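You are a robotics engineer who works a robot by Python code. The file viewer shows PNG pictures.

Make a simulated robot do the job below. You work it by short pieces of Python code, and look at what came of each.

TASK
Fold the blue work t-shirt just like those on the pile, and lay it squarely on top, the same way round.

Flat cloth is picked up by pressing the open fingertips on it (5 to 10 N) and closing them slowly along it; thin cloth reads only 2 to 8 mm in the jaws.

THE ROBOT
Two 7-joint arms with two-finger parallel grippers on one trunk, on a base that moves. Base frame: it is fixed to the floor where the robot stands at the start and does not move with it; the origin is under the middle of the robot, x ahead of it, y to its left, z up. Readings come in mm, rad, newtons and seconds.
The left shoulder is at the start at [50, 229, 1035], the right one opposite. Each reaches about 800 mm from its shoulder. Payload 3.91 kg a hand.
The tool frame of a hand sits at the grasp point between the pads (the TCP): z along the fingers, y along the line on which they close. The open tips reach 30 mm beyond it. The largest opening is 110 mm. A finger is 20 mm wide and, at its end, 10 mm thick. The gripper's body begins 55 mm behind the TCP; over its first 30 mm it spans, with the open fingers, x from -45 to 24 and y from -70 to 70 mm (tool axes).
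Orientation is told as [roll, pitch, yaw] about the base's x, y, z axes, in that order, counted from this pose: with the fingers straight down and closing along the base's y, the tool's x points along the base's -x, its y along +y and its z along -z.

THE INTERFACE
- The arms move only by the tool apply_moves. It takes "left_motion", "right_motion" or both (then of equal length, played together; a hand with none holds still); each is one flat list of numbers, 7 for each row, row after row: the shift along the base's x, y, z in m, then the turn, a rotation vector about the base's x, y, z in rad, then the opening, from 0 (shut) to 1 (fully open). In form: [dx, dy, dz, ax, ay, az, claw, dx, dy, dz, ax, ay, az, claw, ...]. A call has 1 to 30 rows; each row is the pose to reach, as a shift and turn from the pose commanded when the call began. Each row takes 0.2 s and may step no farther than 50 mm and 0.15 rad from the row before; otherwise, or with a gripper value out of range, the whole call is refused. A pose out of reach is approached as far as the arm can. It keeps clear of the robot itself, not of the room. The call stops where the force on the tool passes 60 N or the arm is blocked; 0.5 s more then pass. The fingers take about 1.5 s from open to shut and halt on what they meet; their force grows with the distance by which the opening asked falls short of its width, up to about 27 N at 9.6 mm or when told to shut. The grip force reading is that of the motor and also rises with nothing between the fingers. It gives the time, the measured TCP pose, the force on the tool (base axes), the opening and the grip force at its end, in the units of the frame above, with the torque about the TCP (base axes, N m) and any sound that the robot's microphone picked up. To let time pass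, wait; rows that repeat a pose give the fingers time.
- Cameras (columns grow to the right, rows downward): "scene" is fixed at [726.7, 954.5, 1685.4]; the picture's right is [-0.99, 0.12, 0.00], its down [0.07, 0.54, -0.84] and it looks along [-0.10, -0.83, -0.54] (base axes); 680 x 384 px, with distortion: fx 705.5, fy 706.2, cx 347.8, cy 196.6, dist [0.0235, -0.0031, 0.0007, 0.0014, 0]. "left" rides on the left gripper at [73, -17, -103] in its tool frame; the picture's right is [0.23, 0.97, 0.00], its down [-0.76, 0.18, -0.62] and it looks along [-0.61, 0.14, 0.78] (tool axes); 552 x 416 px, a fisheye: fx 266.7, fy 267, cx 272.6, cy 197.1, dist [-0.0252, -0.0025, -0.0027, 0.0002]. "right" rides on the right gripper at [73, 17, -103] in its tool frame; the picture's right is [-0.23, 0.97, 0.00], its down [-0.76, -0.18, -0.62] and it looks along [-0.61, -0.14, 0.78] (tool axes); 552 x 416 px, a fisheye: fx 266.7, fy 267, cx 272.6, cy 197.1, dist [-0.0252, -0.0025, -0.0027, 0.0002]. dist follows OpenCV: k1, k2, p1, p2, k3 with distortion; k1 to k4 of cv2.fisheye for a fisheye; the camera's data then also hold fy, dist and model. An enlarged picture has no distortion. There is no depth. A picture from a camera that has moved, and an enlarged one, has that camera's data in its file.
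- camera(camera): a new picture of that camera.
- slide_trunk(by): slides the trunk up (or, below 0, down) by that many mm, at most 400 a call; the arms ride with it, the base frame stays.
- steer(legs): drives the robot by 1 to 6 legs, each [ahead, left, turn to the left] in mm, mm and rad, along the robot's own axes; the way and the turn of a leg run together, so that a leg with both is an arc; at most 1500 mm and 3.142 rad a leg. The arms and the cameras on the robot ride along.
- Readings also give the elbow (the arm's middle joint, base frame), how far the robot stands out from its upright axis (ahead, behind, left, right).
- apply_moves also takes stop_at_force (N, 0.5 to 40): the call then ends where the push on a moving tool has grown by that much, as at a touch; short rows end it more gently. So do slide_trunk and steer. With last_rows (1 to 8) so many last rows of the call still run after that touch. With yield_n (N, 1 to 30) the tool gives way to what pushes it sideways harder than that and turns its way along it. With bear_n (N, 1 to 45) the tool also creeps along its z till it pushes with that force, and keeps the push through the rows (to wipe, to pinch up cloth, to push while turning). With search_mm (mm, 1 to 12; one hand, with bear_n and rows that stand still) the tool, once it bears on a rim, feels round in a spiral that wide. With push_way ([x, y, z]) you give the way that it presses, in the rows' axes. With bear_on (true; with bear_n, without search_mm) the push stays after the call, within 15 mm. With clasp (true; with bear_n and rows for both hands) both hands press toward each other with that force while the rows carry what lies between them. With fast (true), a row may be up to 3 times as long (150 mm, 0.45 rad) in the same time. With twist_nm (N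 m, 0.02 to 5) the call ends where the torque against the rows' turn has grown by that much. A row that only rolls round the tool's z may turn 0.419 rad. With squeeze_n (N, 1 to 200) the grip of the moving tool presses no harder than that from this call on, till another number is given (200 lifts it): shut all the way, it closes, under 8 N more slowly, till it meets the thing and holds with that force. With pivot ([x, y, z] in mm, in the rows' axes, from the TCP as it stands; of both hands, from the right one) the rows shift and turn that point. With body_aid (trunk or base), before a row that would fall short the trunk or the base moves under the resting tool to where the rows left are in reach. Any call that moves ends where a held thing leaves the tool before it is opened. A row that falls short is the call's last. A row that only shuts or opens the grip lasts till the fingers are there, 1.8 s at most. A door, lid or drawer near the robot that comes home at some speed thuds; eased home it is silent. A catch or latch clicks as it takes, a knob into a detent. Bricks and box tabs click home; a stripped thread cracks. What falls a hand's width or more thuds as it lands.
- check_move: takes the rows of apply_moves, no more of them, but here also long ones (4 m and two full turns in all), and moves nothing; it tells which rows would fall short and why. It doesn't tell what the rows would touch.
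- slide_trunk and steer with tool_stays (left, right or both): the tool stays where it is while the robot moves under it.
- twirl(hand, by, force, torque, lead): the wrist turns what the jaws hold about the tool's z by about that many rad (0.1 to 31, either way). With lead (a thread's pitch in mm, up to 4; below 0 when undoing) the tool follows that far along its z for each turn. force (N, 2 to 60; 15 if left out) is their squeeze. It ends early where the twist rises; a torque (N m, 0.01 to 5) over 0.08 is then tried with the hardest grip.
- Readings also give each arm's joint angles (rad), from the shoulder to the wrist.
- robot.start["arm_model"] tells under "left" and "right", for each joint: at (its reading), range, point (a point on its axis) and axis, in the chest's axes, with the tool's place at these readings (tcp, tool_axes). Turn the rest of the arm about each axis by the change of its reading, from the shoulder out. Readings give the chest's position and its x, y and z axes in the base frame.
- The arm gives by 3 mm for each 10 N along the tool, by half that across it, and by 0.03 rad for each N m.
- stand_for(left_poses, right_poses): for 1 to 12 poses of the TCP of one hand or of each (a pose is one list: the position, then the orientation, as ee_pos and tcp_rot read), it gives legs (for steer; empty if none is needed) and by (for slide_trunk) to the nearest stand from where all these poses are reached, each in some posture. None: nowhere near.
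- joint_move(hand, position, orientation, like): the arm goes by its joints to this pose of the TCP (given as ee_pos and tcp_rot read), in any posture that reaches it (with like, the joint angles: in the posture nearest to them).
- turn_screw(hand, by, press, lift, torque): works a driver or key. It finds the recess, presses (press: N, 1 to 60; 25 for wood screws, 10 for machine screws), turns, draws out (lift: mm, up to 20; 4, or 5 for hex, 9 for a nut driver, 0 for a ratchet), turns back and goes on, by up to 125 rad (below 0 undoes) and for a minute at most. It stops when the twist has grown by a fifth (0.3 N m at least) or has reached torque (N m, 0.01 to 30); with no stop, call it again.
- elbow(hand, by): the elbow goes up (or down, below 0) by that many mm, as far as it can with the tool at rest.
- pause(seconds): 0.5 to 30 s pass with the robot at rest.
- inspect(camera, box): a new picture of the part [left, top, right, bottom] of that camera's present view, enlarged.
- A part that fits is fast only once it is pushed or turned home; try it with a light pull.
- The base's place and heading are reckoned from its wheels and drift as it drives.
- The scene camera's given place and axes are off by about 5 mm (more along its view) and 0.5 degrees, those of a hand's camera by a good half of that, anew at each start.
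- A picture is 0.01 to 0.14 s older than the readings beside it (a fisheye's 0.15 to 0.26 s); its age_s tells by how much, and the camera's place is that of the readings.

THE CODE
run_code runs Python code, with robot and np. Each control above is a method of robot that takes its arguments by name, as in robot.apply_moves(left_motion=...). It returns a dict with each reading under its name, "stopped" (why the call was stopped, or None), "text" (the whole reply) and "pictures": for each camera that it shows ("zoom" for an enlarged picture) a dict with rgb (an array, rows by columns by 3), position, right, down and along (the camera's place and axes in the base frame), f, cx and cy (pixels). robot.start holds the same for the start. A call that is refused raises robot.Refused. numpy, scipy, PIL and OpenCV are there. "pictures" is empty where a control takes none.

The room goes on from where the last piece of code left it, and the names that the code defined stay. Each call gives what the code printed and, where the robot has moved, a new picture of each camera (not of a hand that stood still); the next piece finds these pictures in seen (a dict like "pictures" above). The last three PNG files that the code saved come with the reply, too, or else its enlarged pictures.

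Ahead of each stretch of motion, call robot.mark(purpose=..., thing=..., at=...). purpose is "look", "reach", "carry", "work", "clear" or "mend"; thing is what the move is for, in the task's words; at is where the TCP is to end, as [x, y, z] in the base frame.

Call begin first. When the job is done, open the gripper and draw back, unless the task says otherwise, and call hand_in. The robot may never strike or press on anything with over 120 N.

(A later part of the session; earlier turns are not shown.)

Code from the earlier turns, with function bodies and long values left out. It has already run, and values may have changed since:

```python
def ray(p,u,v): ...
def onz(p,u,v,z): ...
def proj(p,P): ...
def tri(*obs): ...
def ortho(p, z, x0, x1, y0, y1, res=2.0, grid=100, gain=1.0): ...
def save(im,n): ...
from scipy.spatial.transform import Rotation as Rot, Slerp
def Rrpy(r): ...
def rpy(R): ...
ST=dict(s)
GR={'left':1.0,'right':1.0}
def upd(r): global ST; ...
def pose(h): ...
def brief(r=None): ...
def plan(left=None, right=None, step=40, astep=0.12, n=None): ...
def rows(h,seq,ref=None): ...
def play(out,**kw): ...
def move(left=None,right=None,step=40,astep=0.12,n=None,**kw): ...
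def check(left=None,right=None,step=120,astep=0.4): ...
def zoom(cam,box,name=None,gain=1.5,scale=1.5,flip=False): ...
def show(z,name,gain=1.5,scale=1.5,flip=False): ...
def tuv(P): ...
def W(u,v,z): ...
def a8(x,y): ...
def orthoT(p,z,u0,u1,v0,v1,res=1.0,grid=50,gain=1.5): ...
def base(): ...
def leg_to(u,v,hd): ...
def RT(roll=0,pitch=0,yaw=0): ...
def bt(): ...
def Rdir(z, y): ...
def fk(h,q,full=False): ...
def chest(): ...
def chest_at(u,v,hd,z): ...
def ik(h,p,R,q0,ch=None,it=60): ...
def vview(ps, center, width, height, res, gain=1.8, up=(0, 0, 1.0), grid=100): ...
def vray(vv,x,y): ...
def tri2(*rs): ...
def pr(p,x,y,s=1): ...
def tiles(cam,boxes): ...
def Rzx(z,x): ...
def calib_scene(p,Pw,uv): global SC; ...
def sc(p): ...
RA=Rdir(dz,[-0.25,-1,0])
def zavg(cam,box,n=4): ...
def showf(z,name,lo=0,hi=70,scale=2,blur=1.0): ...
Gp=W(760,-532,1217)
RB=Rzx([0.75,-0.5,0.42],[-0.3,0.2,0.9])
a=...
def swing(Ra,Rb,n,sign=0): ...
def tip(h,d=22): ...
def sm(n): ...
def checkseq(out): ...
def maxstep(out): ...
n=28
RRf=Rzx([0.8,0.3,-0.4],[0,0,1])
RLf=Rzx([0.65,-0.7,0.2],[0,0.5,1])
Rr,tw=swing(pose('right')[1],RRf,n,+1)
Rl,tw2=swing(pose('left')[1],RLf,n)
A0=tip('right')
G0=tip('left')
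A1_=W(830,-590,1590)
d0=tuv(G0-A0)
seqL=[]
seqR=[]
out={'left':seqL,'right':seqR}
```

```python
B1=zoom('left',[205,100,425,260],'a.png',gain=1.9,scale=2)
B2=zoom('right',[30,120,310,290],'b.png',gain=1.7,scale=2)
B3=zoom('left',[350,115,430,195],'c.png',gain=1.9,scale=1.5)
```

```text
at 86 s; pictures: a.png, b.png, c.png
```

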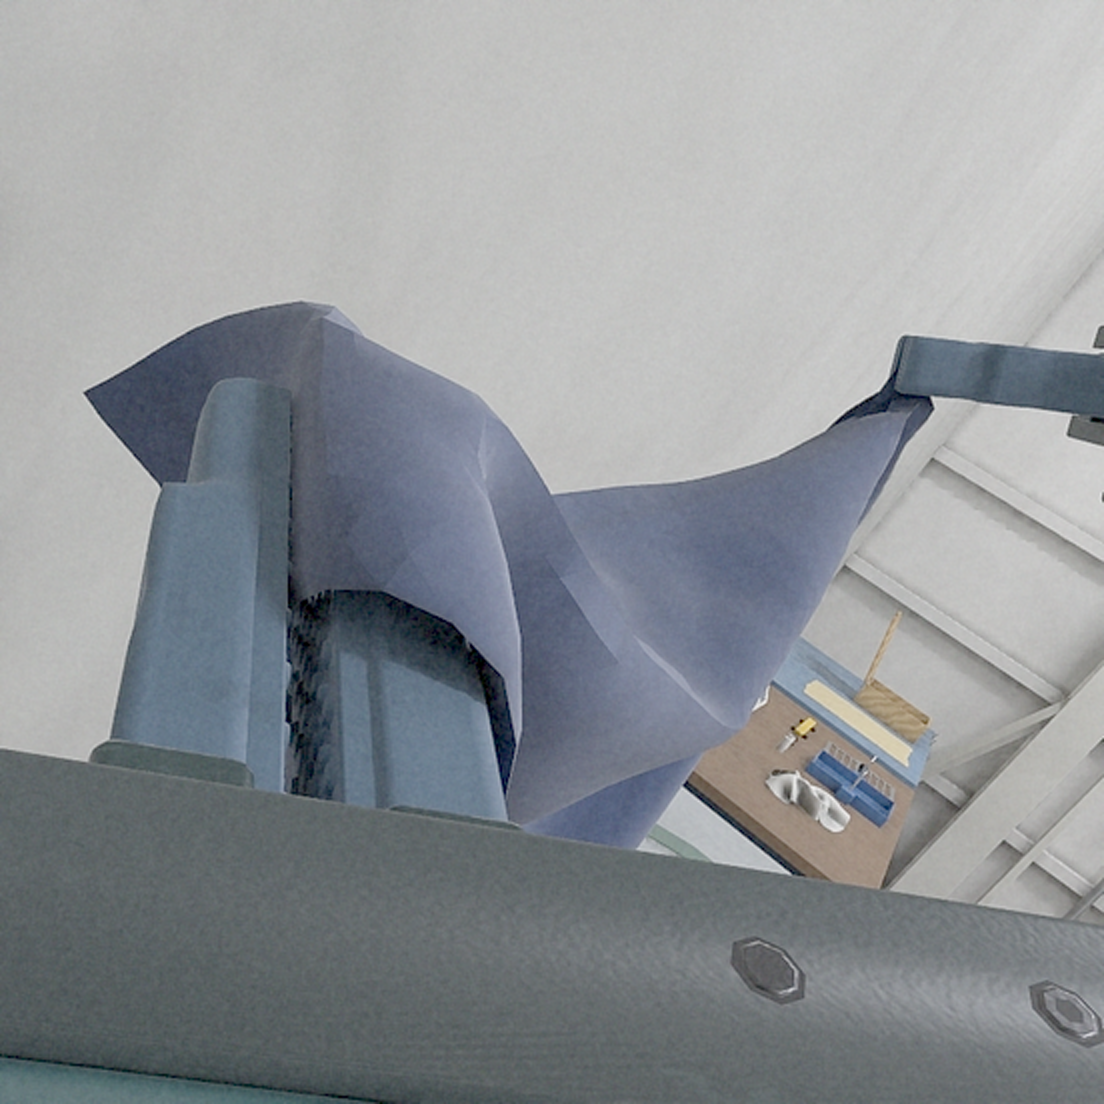

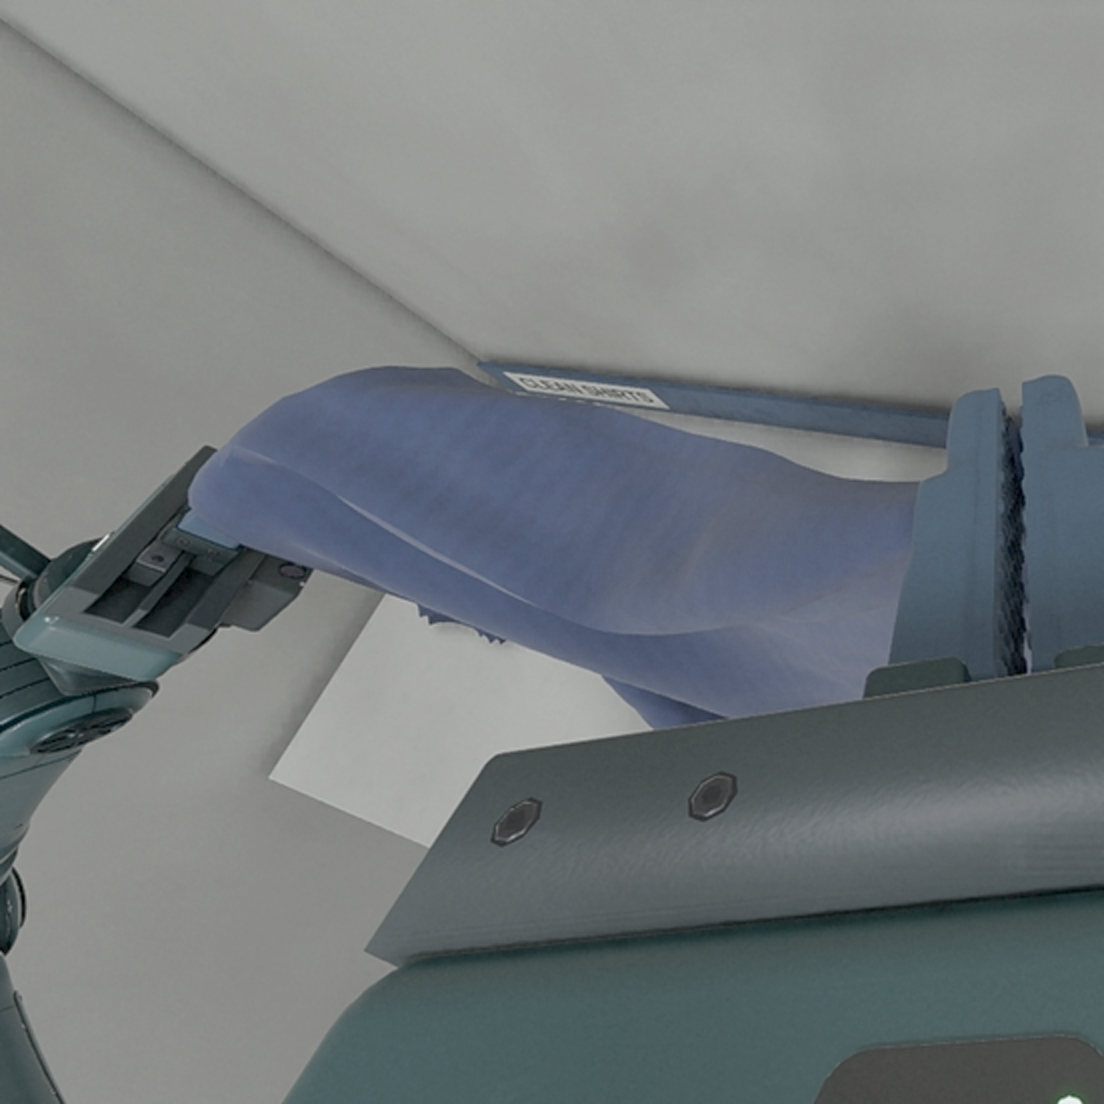

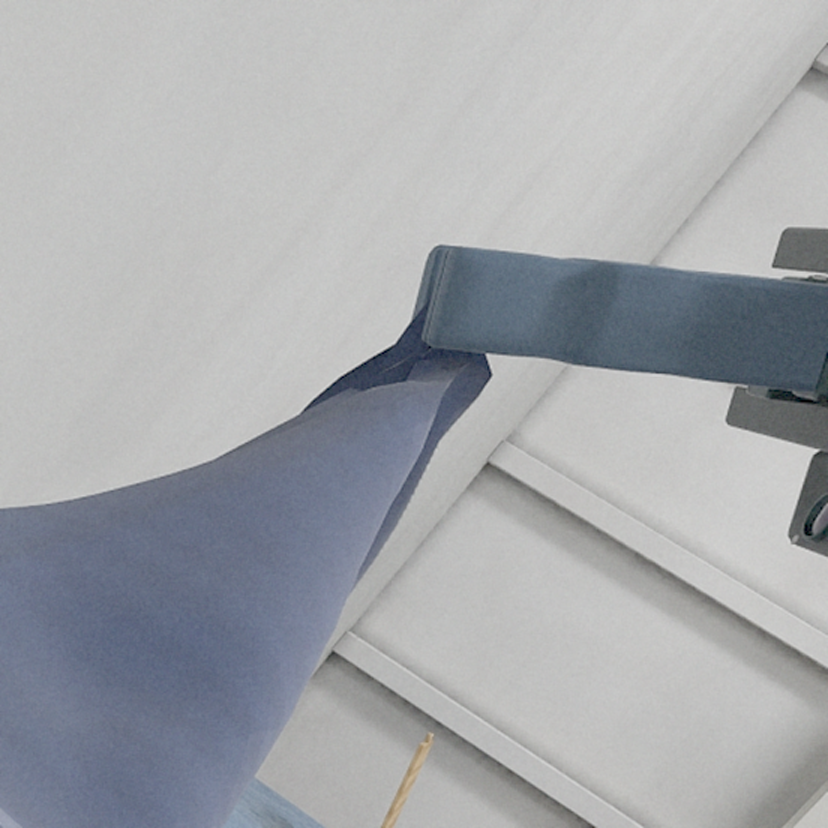

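```python
pl,Rl_=pose('left');pr_,Rr_=pose('right')
r=move(left=[(pl+W(0,22,0),None,0)],right=[(pr_+W(0,-20,0),None,0)],n=6,stop_at_force=2.5);bt()
B1=zoom('left',[205,100,425,260],'a.png',gain=1.9,scale=1.5)
S5=zoom('scene',[40,0,340,300],'b.png',gain=1.9,scale=1.5)
```

```text
t 87.9 stop None base uv [ 280. -332.] hd -0.005 chest z 1276.4 out [560.0, 300.0, 550.0, 500.0]
  left [ 815.7 -170.6 1503.8] [ 2.18  1.2  -1.82] F [ 0.5 -0.3 -1.2] w 3.4 gf 3.4 elbow [ 492.  157. 1343.]
  right [ 811.1 -616.6 1599.2] [-0.01  1.14 -2.8 ] F [ 0.2  1.1 -0.6] w 3.4 gf 27.0 elbow [ 481. -769. 1448.]
at 89 s; pictures: scene, right, left, a.png, b.png
```

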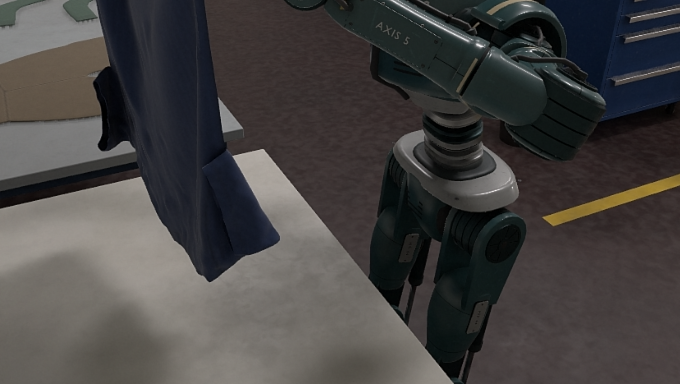

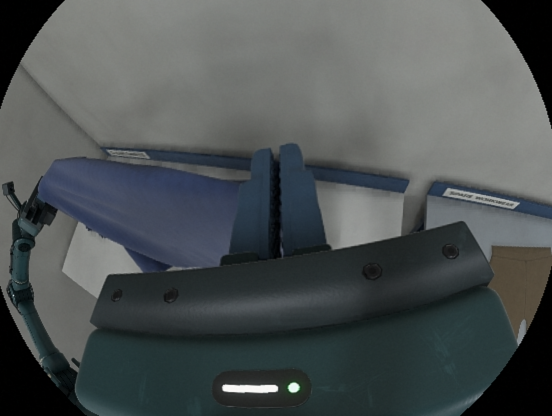

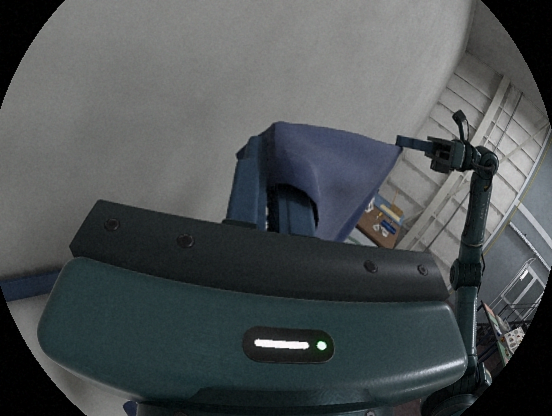

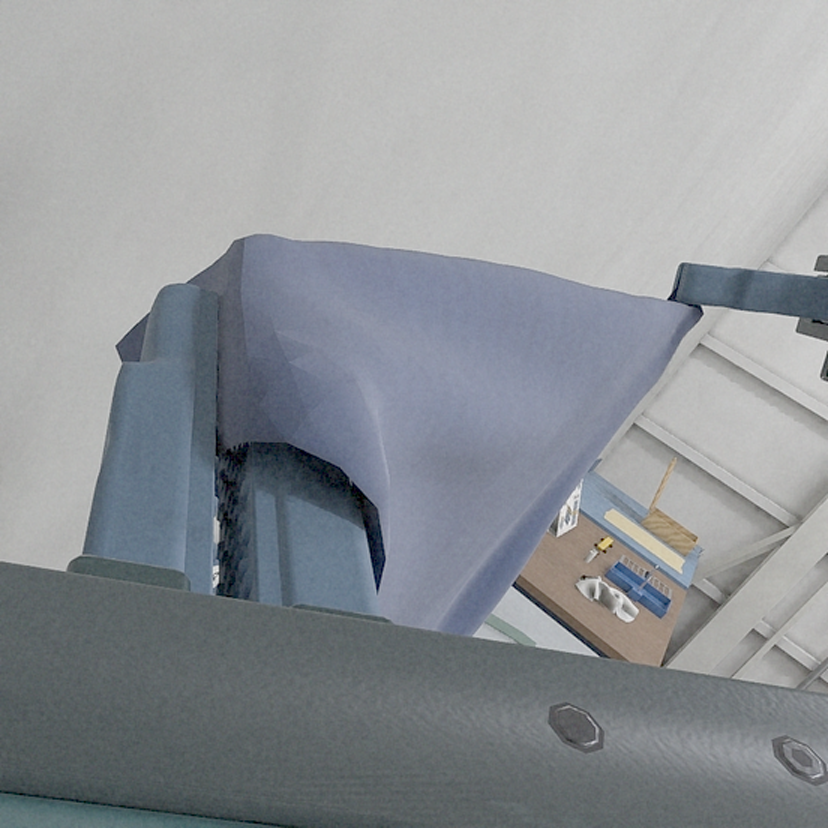

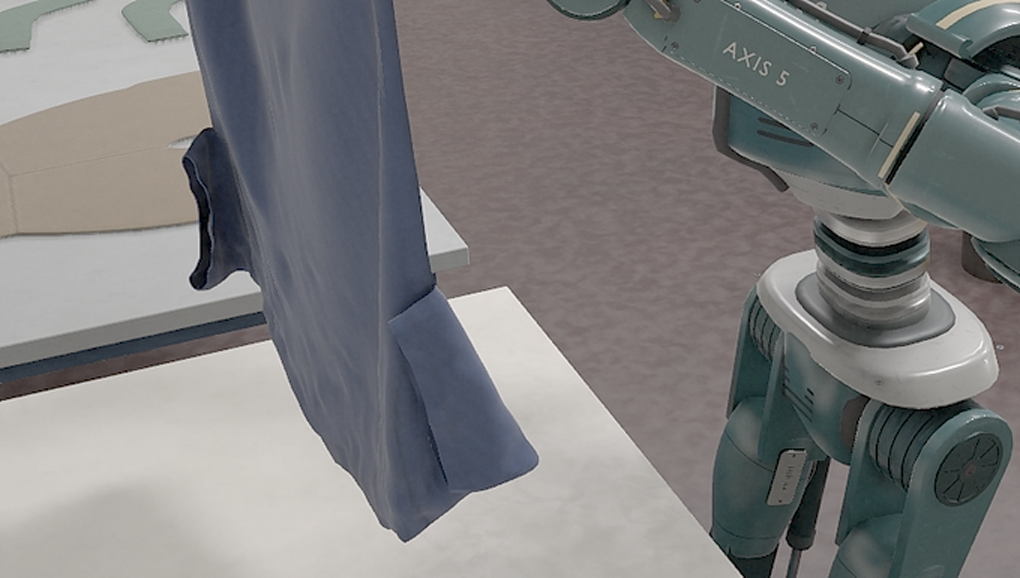

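```python
def onu(p,x,y,u,s=1.5):
    o,d=pr(p,x,y,s);return tuv(o+d*(u-tuv(o)[0])/tuv(d)[0]).round()
def onv(p,x,y,v,s=1.5):
    o,d=pr(p,x,y,s);return tuv(o+d*(v-tuv(o)[1])/tuv(d)[1]).round()
Q=sc(S5)
for nm,q in [('Lfold bottom',(405,540)),('mid1',(378,520)),('mid2',(335,462)),('mid3',(300,410)),('R fold',(262,320)),('R sh',(250,272))]: print(nm,[onu(Q,*q,u) for u in (815,830,845)])
for nm,q in [('L armpit',(435,285)),('L sleeve fold',(537,462)),('L cuff top',(445,490)),('L cuff under',(390,320))]: print(nm,[onv(Q,*q,v) for v in (-220,-170,-120)])
for nm,q in [('R cuff under',(185,160)),('R cuff top',(200,290)),('R armpit',(210,130))]: print(nm,[onv(Q,*q,v) for v in (-660,-600,-540)])
for nm,q in [('hip front',(715,500)),('pelvis front',(757,290)),('chest bottom',(785,190)),('chest front',(715,140))]: print(nm,[onv(Q,*q,v) for v in (-450,-400,-332)])
```

```text
Lfold bottom [array([ 815., -139., 1010.]), array([ 830.,  -72., 1067.]), array([ 845.,   -5., 1123.])]
mid1 [array([ 815., -229.,  964.]), array([ 830., -155., 1024.]), array([ 845.,  -80., 1084.])]
mid2 [array([ 815., -389.,  917.]), array([ 830., -301.,  981.]), array([ 845., -213., 1045.])]
mid3 [array([ 815., -548.,  878.]), array([ 830., -447.,  945.]), array([ 845., -345., 1013.])]
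R fold [array([ 815., -711.,  901.]), array([ 830., -596.,  966.]), array([ 845., -481., 1031.])]
R sh [array([ 815., -736.,  949.]), array([ 830., -619., 1010.]), array([ 845., -503., 1072.])]
L armpit [array([ 749., -220., 1177.]), array([ 763., -170., 1205.]), array([ 777., -120., 1234.])]
L sleeve fold [array([ 675., -220.,  985.]), array([ 693., -170., 1024.]), array([ 711., -120., 1063.])]
L cuff top [array([ 758., -220.,  983.]), array([ 771., -170., 1022.]), array([ 785., -120., 1062.])]
L cuff under [array([ 786., -220., 1155.]), array([ 798., -170., 1185.]), array([ 810., -120., 1215.])]
R cuff under [array([ 867., -660., 1125.]), array([ 872., -600., 1151.]), array([ 878., -540., 1176.])]
R cuff top [array([ 878., -660.,  980.]), array([ 883., -600., 1012.]), array([ 889., -540., 1044.])]
R armpit [array([ 838., -660., 1152.]), array([ 845., -600., 1176.]), array([ 852., -540., 1200.])]
hip front [array([ 371., -450.,  674.]), array([ 399., -400.,  719.]), array([ 437., -332.,  781.])]
pelvis front [array([ 326., -450.,  951.]), array([ 356., -400.,  984.]), array([ 397., -332., 1028.])]
chest bottom [array([ 298., -450., 1065.]), array([ 329., -400., 1093.]), array([ 371., -332., 1130.])]
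chest front [array([ 383., -450., 1138.]), array([ 411., -400., 1162.]), array([ 448., -332., 1195.])]
at 89 s; pictures: none, as the robot has not moved
```

```python
def tipmove(L=None,R=None,n=10,sgn=(0,0),d=22,ease=True):
    out={}
    for h,t,sg in(('left',L,sgn[0]),('right',R,sgn[1])):
        if t is None: continue
        p0=tip(h,d);Rs,tw=swing(pose(h)[1],t[1] if t[1] is not None else pose(h)[1],n,sg)
        fs=sm(n) if ease else np.arange(1,n+1)/n
        g=t[2] if len(t)>2 else GR[h]
        out[h]=[(p0+(t[0]-p0)*f-d*Rs[i][:,2],Rs[i],GR[h]+(g-GR[h])*f) for i,f in enumerate(fs)]
    return out
print(tuv(tip('left')),tuv(tip('right')),np.linalg.norm(tip('left')-tip('right')))
RL2=Rzx([0.45,-0.88,0.1],[-1,-0.3,0.25])
out=tipmove(L=(W(900,-186,1440),RL2),R=(W(900,-596,1570),Rzx([0.85,0.3,-0.3],[0,0,1])),n=12)
maxstep(out)
if checkseq(out):
    robot.mark(purpose='work',thing='straighten the hanging t-shirt',at=list(out['left'][-1][0]))
    play(out);upd(robot.pause(seconds=1.0));bt()
    B1=zoom('left',[150,60,425,260],'a.png',gain=1.9,scale=1.5)
    S5=zoom('scene',[0,0,300,340],'b.png',gain=1.9,scale=1.5)
```

```text
[ 830.4824908  -186.27066057 1508.37041004] [ 829.73826572 -609.52883365 1589.93394302] 431.045989270753
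left 12 max step 10.5 0.134
right 12 max step 7.9 0.01
left hand would fall short: row 2, 3, 4, 5, 6, 7, 8, 9, 10, 11, 12 (row 2: joint 7 at its end (1 is at the shoulder); short by 3.0 mm and 0.07 rad; another posture of the arm reaches the last pose; with body_aid the robot looks for a place from which the rows are in reach)
at 90 s; pictures: scene
```

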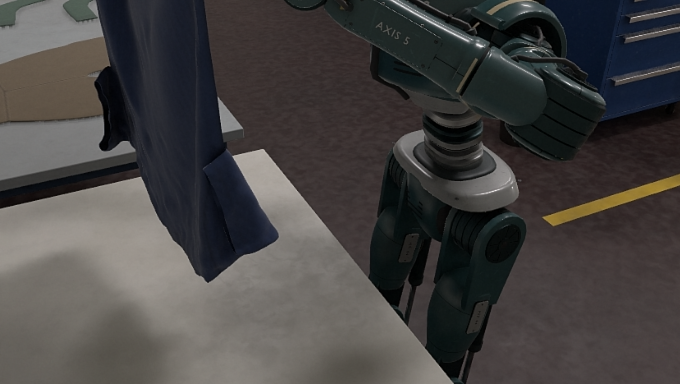

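```python
for h in('left','right'):
    print(h,ST[h+'_joint angles'],[tuv(pose(h)[1][:,i]).round(2) for i in range(3)])
```

```text
left [1.953, 1.052, -1.438, 1.81, 1.758, -0.19, -2.71] [array([0.09, 0.35, 0.93]), array([-0.74, -0.61,  0.3 ]), array([ 0.67, -0.71,  0.21])]
right [2.4, 0.799, -1.449, 1.183, -1.403, 1.309, 0.164] [array([0.4 , 0.14, 0.91]), array([ 0.35, -0.94, -0.01]), array([ 0.85,  0.32, -0.42])]
at 90 s; pictures: none, as the robot has not moved
```

```python
q0=np.array(ST['left_joint angles']);c,C=chest()
keys=[q0,q0+np.array([0,0,0,0,-1.6,0.04,0.1]),q0+np.array([0,0,0,0,-2.1,0.5,0.6])]
qs=[keys[0]+(keys[1]-keys[0])*f for f in np.arange(1,12)/11]+[keys[1]+(keys[2]-keys[1])*f for f in np.arange(1,6)/5]
Rs=[C@fk('left',q)[1] for q in qs]
for i in (10,15): print([tuv(Rs[i][:,k]).round(2) for k in range(3)])
n=len(Rs);p0=tip('left');p1=W(870,-188,1440)
out=tipmove(R=(W(870,-596,1570),Rzx([0.85,0.3,-0.3],[0,0,1])),n=n)
out['left']=[(p0+(p1-p0)*f-22*Rs[i][:,2],Rs[i],0) for i,f in enumerate(sm(n))]
maxstep(out);checkseq(out)
```

```text
[array([-0.7 , -0.6 ,  0.39]), array([ 0.02, -0.56, -0.83]), array([ 0.71, -0.57,  0.4 ])]
[array([-0.87, -0.39,  0.29]), array([-0.18, -0.3 , -0.94]), array([ 0.45, -0.87,  0.2 ])]
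right 16 max step 3.8 0.007
left 16 max step 6.8 0.137
every row is in reach
at 90 s; pictures: scene
```

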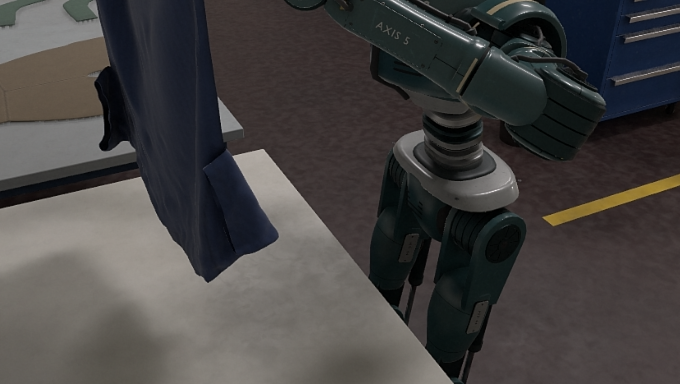

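```python
robot.mark(purpose='work',thing='straighten the hanging t-shirt',at=list(out['left'][-1][0]))
play(out);upd(robot.pause(seconds=1.0));bt();print(ST['left_joint angles'])
B1=zoom('left',[150,40,425,260],'a.png',gain=1.9,scale=1.5)
S5=zoom('scene',[0,0,320,340],'b.png',gain=1.9,scale=1.5)
```

```text
t 94.5 stop None base uv [ 280. -332.] hd -0.005 chest z 1276.1 out [600.0, 300.0, 540.0, 500.0]
  left [ 859.7 -168.5 1435.8] [-1.78  0.3   0.42] F [ 0.3  0.9 -1.1] w 3.4 gf 3.6 elbow [ 529.  138. 1296.]
  right [ 850.3 -603.  1577. ] [ 0.01  1.24 -2.78] F [ 0.   1.3 -0.8] w 3.4 gf 27.3 elbow [ 491. -773. 1433.]
[1.644, 0.951, -1.285, 1.529, -0.202, 0.494, -2.47]
at 94 s; pictures: scene, right, left, a.png, b.png
```

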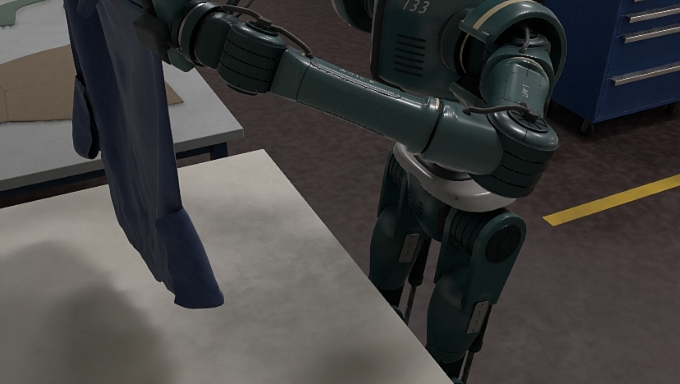

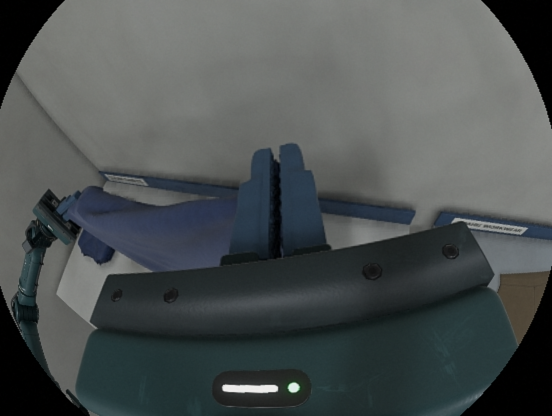

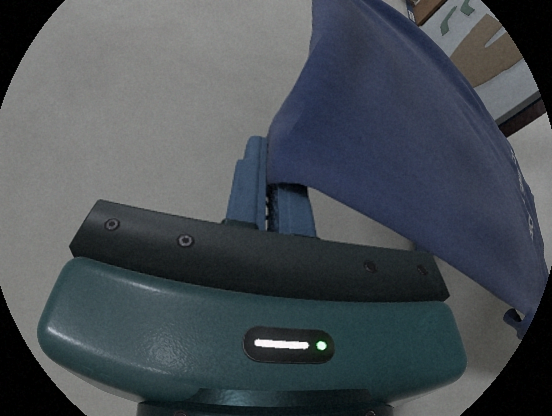

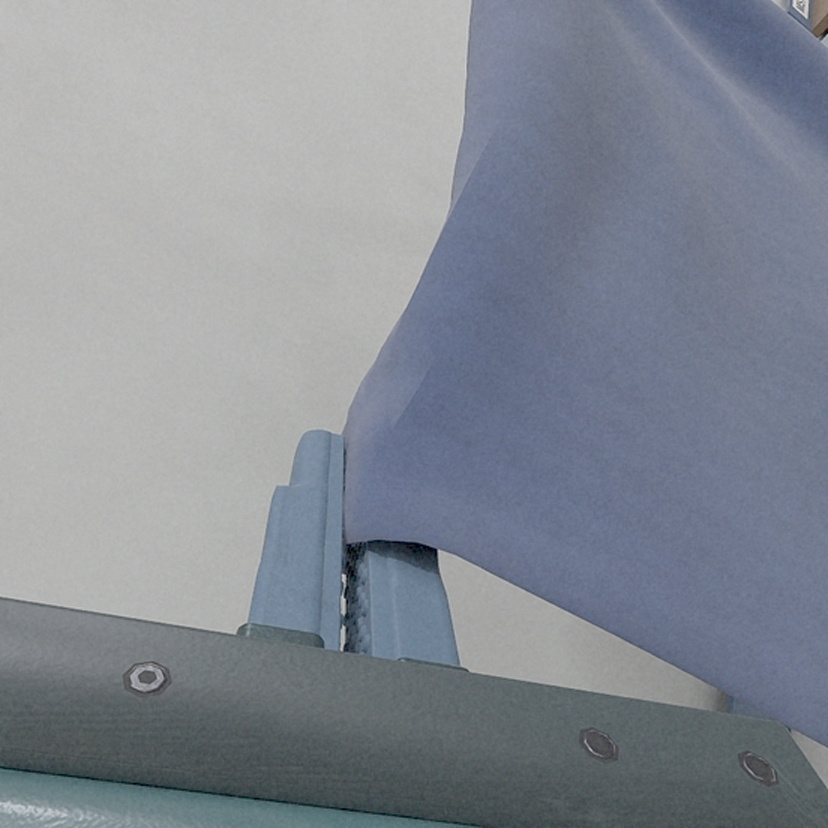

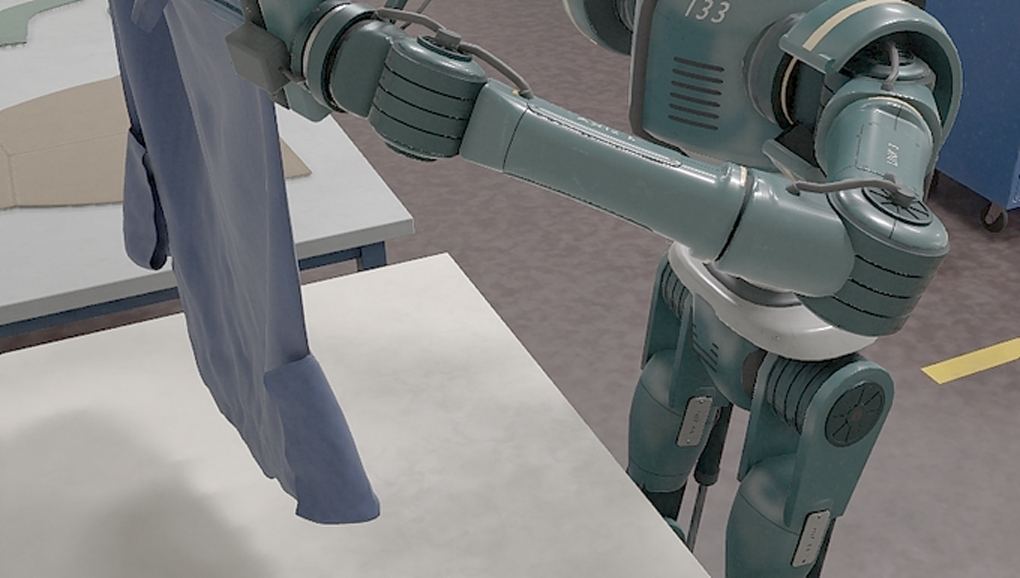

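```python
ZT=797.
path=[(913,1549),(957,1528),(1001,1507),(1045,1486),(1080,1462),(1078,1415),(1060,1371),(1031,1334)]
for k in range(1,10): path.append((1031-33*k,1334-31*k))
n=len(path)
def Rpath(h,keys):
    Rs=[];Ra=pose(h)[1]
    for Rb,m in keys:
        x,_=swing(Ra,Rb,m);Rs+=x;Ra=Rb
    return Rs
Rr=Rpath('right',[(Rzx([0.98,0.12,0.08],[0,0,1]),5),(Rzx([0.8,0.42,-0.4],[0,0,1]),n-5)])
Rl=Rpath('left',[(Rzx([0.8,-0.6,0.05],[-0.6,-0.8,0.1]),5),(Rzx([0.35,-0.8,-0.48],[-1,-0.3,-0.1]),n-5)])
seqR=[];seqL=[]
for i,(u,z) in enumerate(path):
    f=max(0,(i-6)/(n-7))
    dzl=130-65*f;dul=50*f
    dv=np.sqrt(428**2-dzl**2-dul**2)
    seqR.append((W(u,-596,z)-22*Rr[i][:,2],Rr[i],0));seqL.append((W(u+dul,-596+dv,z-dzl)-22*Rl[i][:,2],Rl[i],0))
out={'left':seqL,'right':seqR};maxstep(out);checkseq(out);print(path[-1])
```

```text
left 17 max step 47.2 0.106
right 17 max step 49.3 0.093
every row is in reach
(734, 1055)
at 94 s; pictures: scene
```

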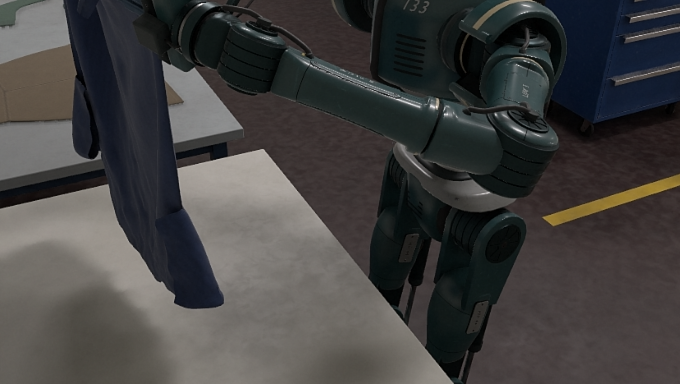

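```python
robot.mark(purpose='work',thing='lay the t-shirt flat, front down',at=list(seqR[-1][0]))
play(out);bt()
S5=zoom('scene',[0,150,340,384],'b.png',gain=1.7,scale=1.8)
```

```text
t 98.9 stop None base uv [ 280. -332.] hd -0.005 chest z 1275.9 out [520.0, 300.0, 560.0, 600.0]
  left [ 776.4 -159.2 1000.2] [-1.06 -0.12  0.34] F [ 0.7 -0.4 -0.5] w 3.4 gf 3.3 elbow [ 473.  157. 1178.]
  right [ 715.8 -605.8 1064.8] [-0.01  1.16 -2.67] F [ 0.2  1.  -0.4] w 3.4 gf 27.3 elbow [ 331. -865. 1216.]
at 99 s; pictures: scene, right, left, b.png
```

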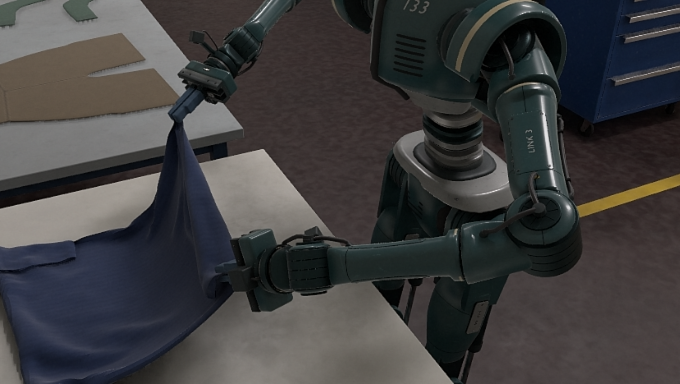

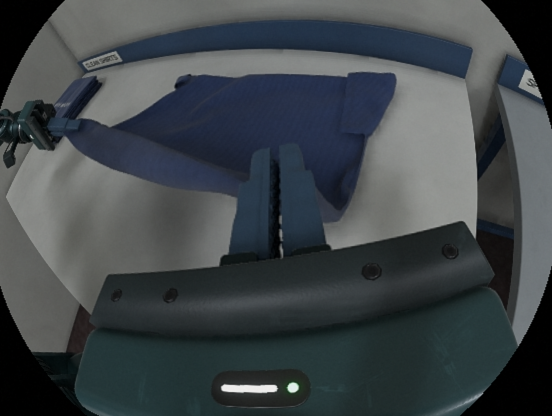

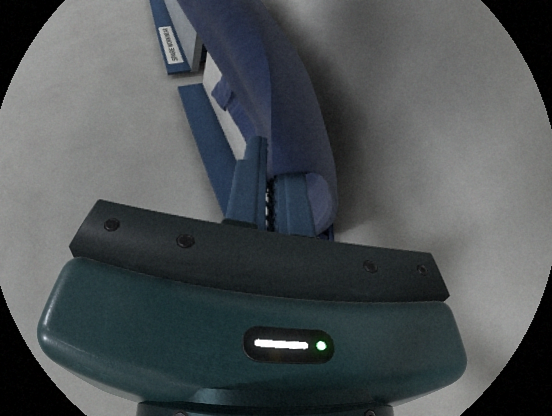

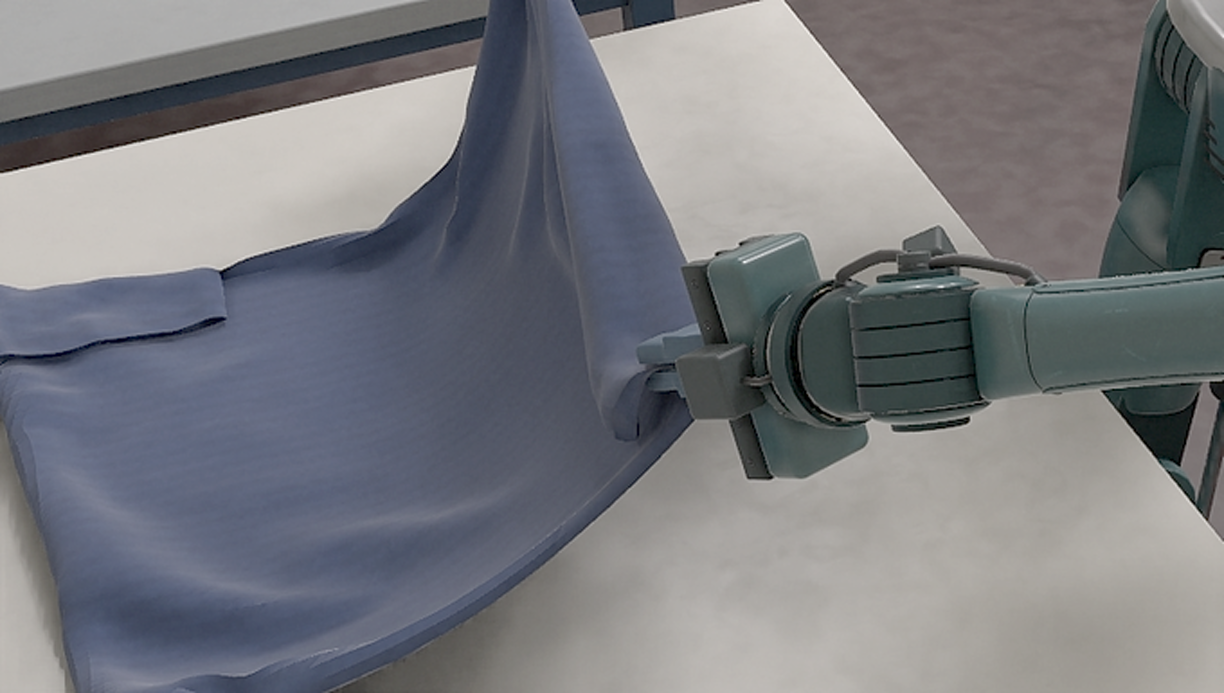

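```python
T2=tiles('right',[[160,55,290,150],[280,55,410,150],[165,62,215,100]])
save(orthoT([T2[0],T2[1],T2[2]],800,700,1320,-850,0,res=0.8,gain=1.7),'a.png')
show(T2[3],'b.png',gain=2,scale=1.5)
save(orthoT([sc(seen['scene']),sc(S5)],800,700,1320,-850,0,res=0.8,gain=1.7),'c.png')
```

```text
at 99 s; pictures: a.png, b.png, c.png
```

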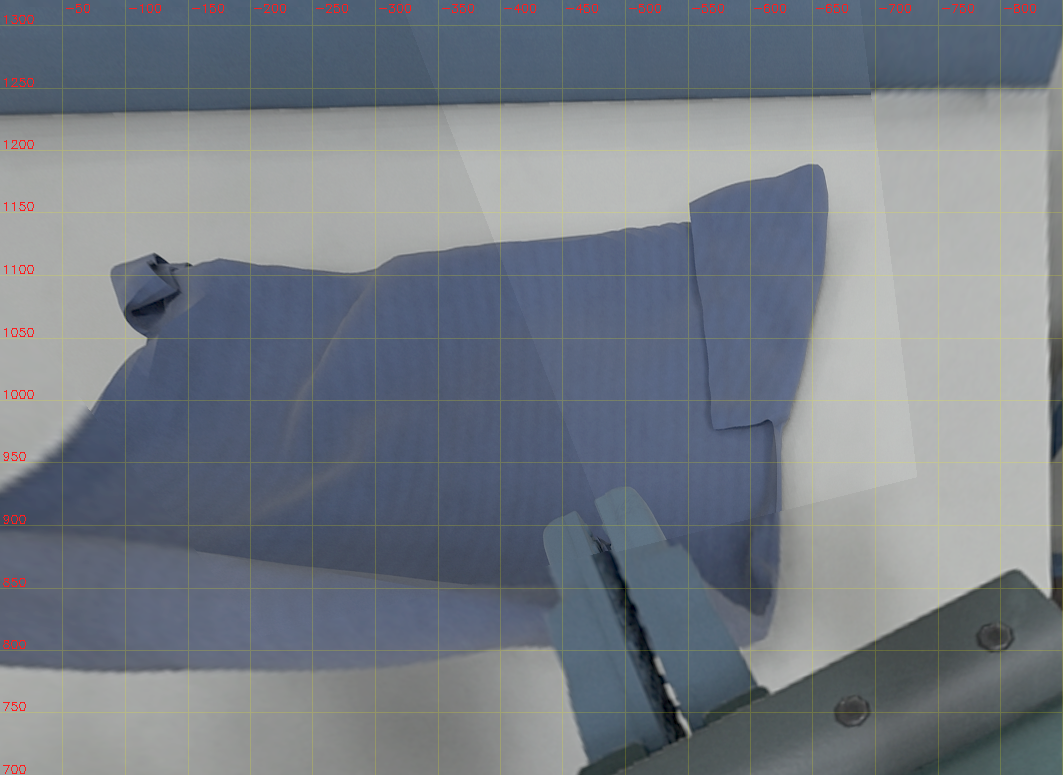

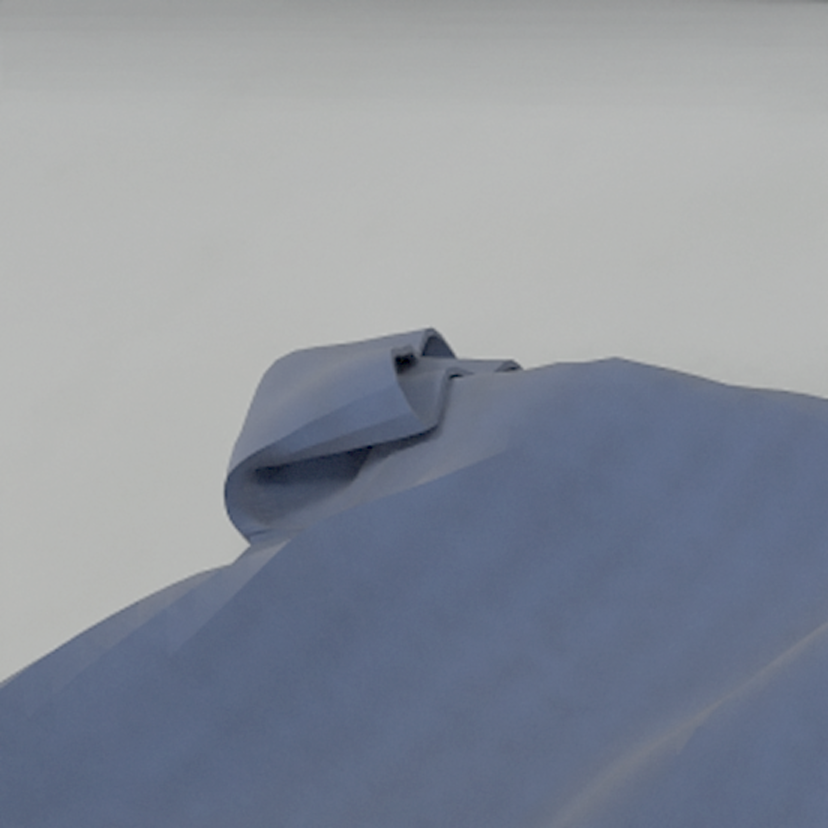

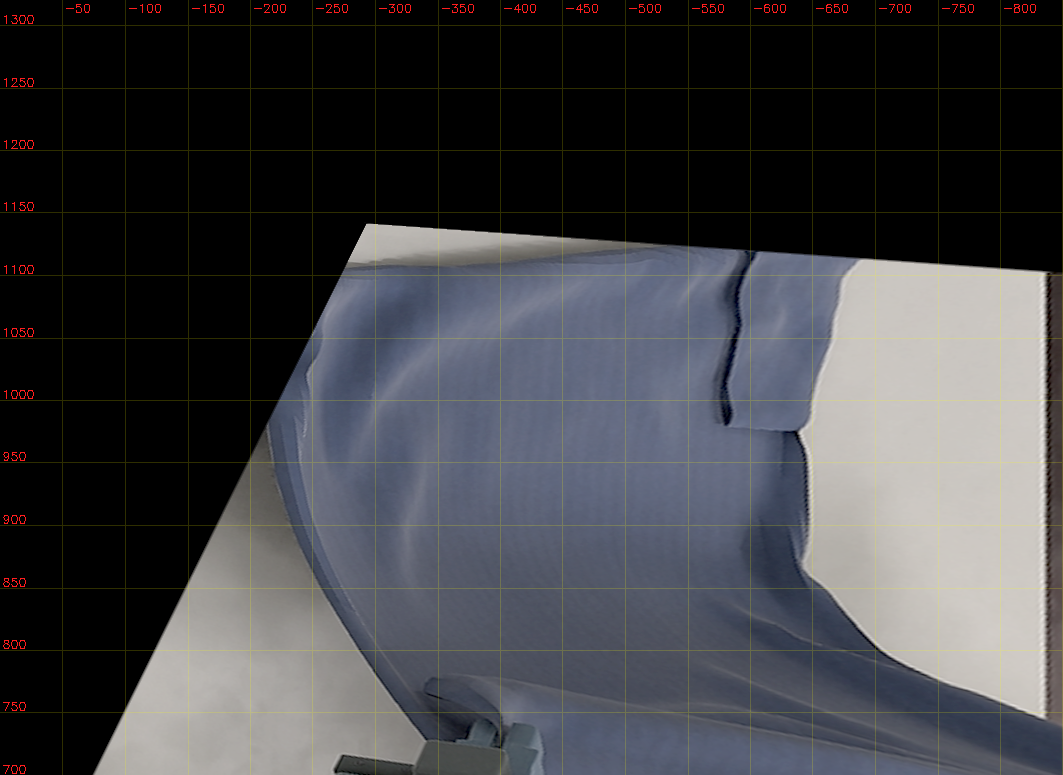

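```python
RLe=Rzx([0.2,-0.72,-0.66],[-1,-0.2,-0.1])
out=tipmove(L=(W(655,-180,826),RLe),R=(W(570,-596,850),Rzx([0.66,0.5,-0.55],[0,0,1])),n=9)
maxstep(out)
if checkseq(out):
    robot.mark(purpose='work',thing='lay the t-shirt flat, front down',at=list(out['left'][-1][0]))
    play(out);bt()
    S5=zoom('scene',[60,180,400,384],'b.png',gain=1.7,scale=1.8)
```

```text
left 9 max step 29.1 0.028
right 9 max step 36.9 0.027
every row is in reach
t 101.7 stop None base uv [ 280. -332.] hd -0.005 chest z 1275.0 out [400.0, 300.0, 550.0, 580.0]
  left [ 650.6 -163.5  841.3] [-0.85 -0.1   0.19] F [ 0.3 -0.2 -0.7] w 3.4 gf 3.4 elbow [ 441.  154. 1137.]
  right [ 555.9 -606.7  861.8] [ 0.    0.98 -2.48] F [0.7 0.8 0. ] w 3.4 gf 26.7 elbow [ 238. -833. 1159.]
at 102 s; pictures: scene, right, left, b.png
```

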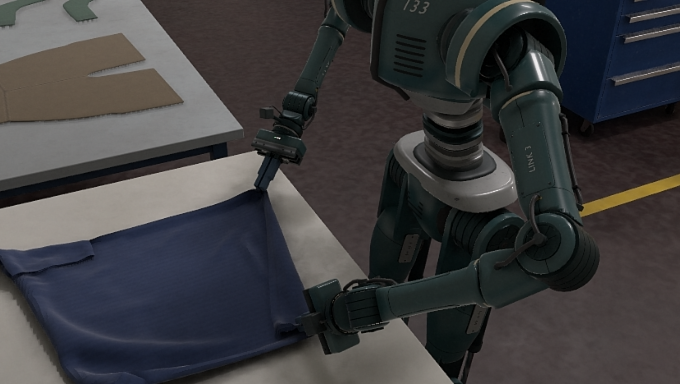

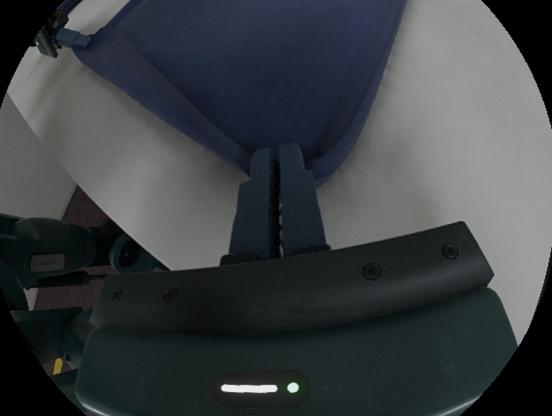

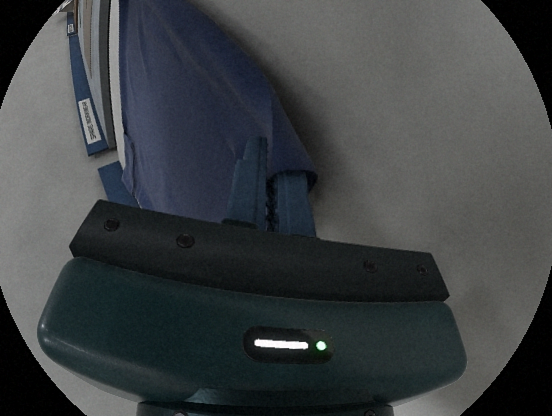

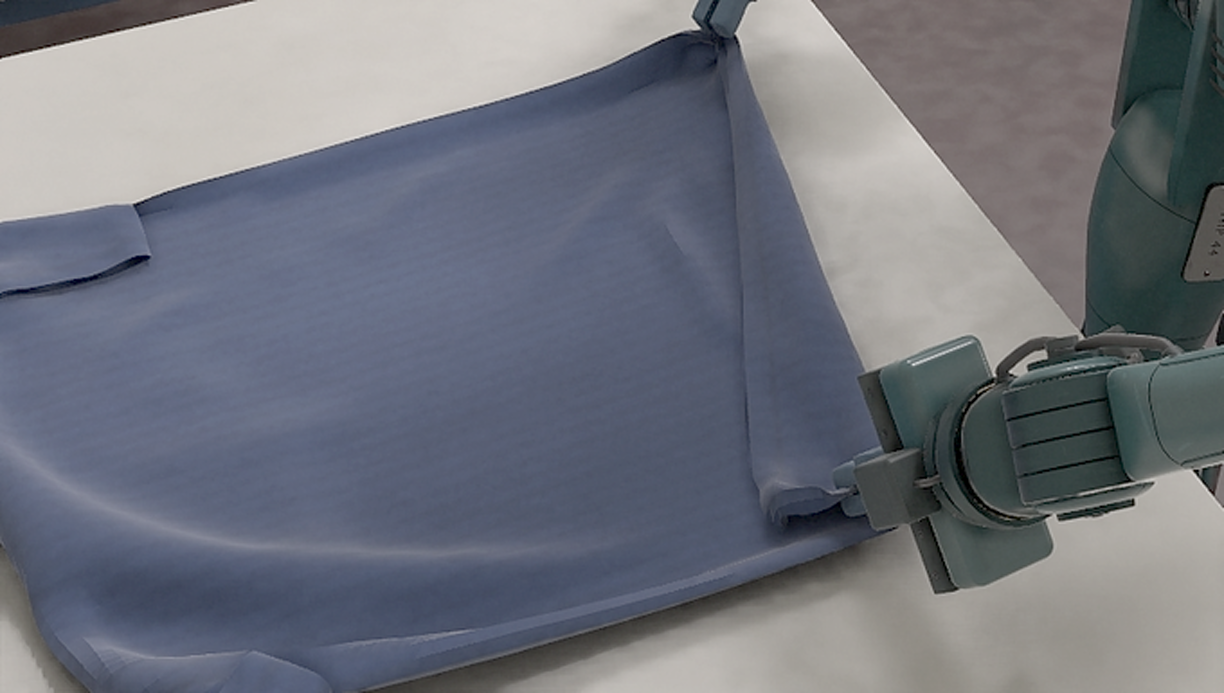

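```python
p,R=pose('left')
robot.mark(purpose='work',thing='unroll the hem corner of the t-shirt',at=list(p+W(-135,0,10)))
sq=[(p+W(-3,0,5),R,0.12),(p+W(-10,0,9),R,0.25)]+[(p+W(-10-21*k,-2*k,9),R,0.25) for k in range(1,7)]
out={'left':sq}
if checkseq(out):
    play(out);bt()
    S5=zoom('scene',[160,180,420,384],'b.png',gain=1.7,scale=1.8)
```

```text
every row is in reach
t 104.0 stop None base uv [ 280. -332.] hd -0.005 chest z 1275.0 out [310.0, 300.0, 580.0, 580.0]
  left [ 514.8 -175.5  850.3] [-0.84 -0.1   0.19] F [ 0.4  0.4 -0.6] w 27.3 gf 0.1 elbow [ 380.  181. 1157.]
  right [ 555.8 -607.   862. ] [ 0.    0.98 -2.49] F [0.4 0.4 0.1] w 3.4 gf 27.2 elbow [ 238. -833. 1159.]
at 104 s; pictures: scene, left, b.png
```

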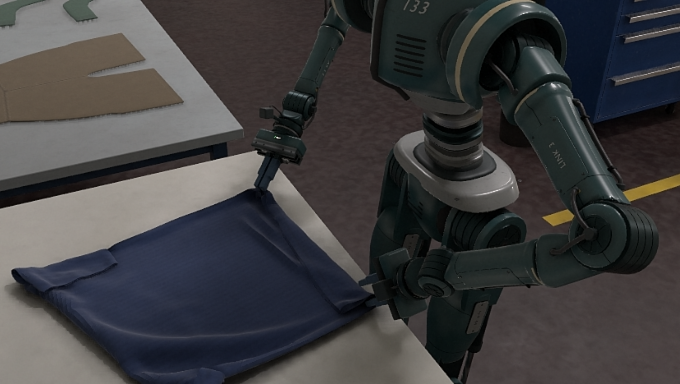

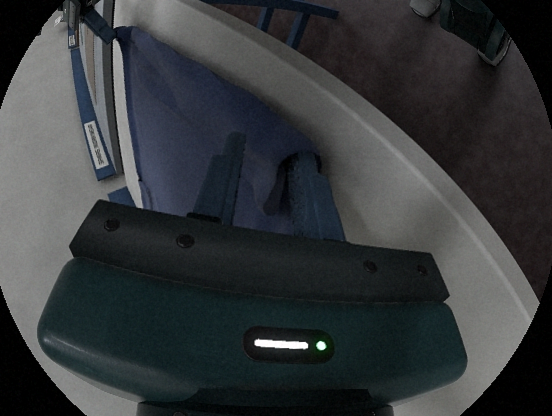

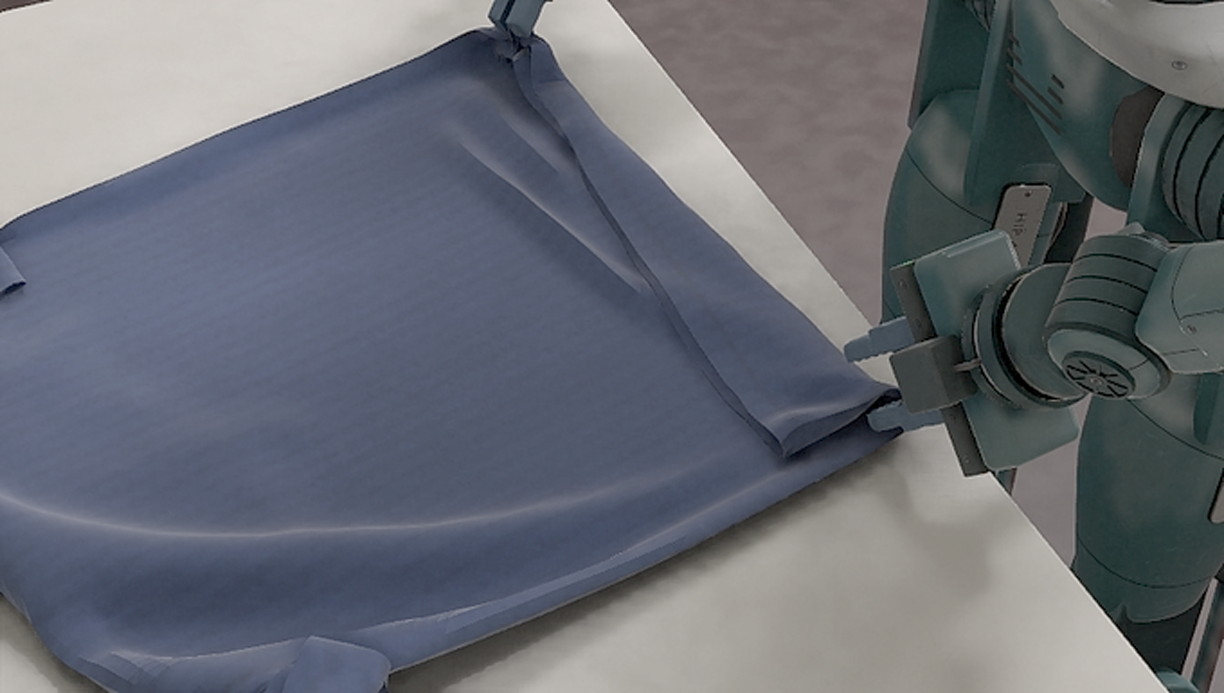

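```python
B1=zoom('left',[200,110,360,250],'a.png',gain=2.1,scale=2)
B2=zoom('right',[30,40,150,140],'b.png',gain=2.1,scale=1.5)
S6=zoom('scene',[320,275,400,325],'c.png',gain=2,scale=1.5)
```

```text
at 104 s; pictures: a.png, b.png, c.png
```

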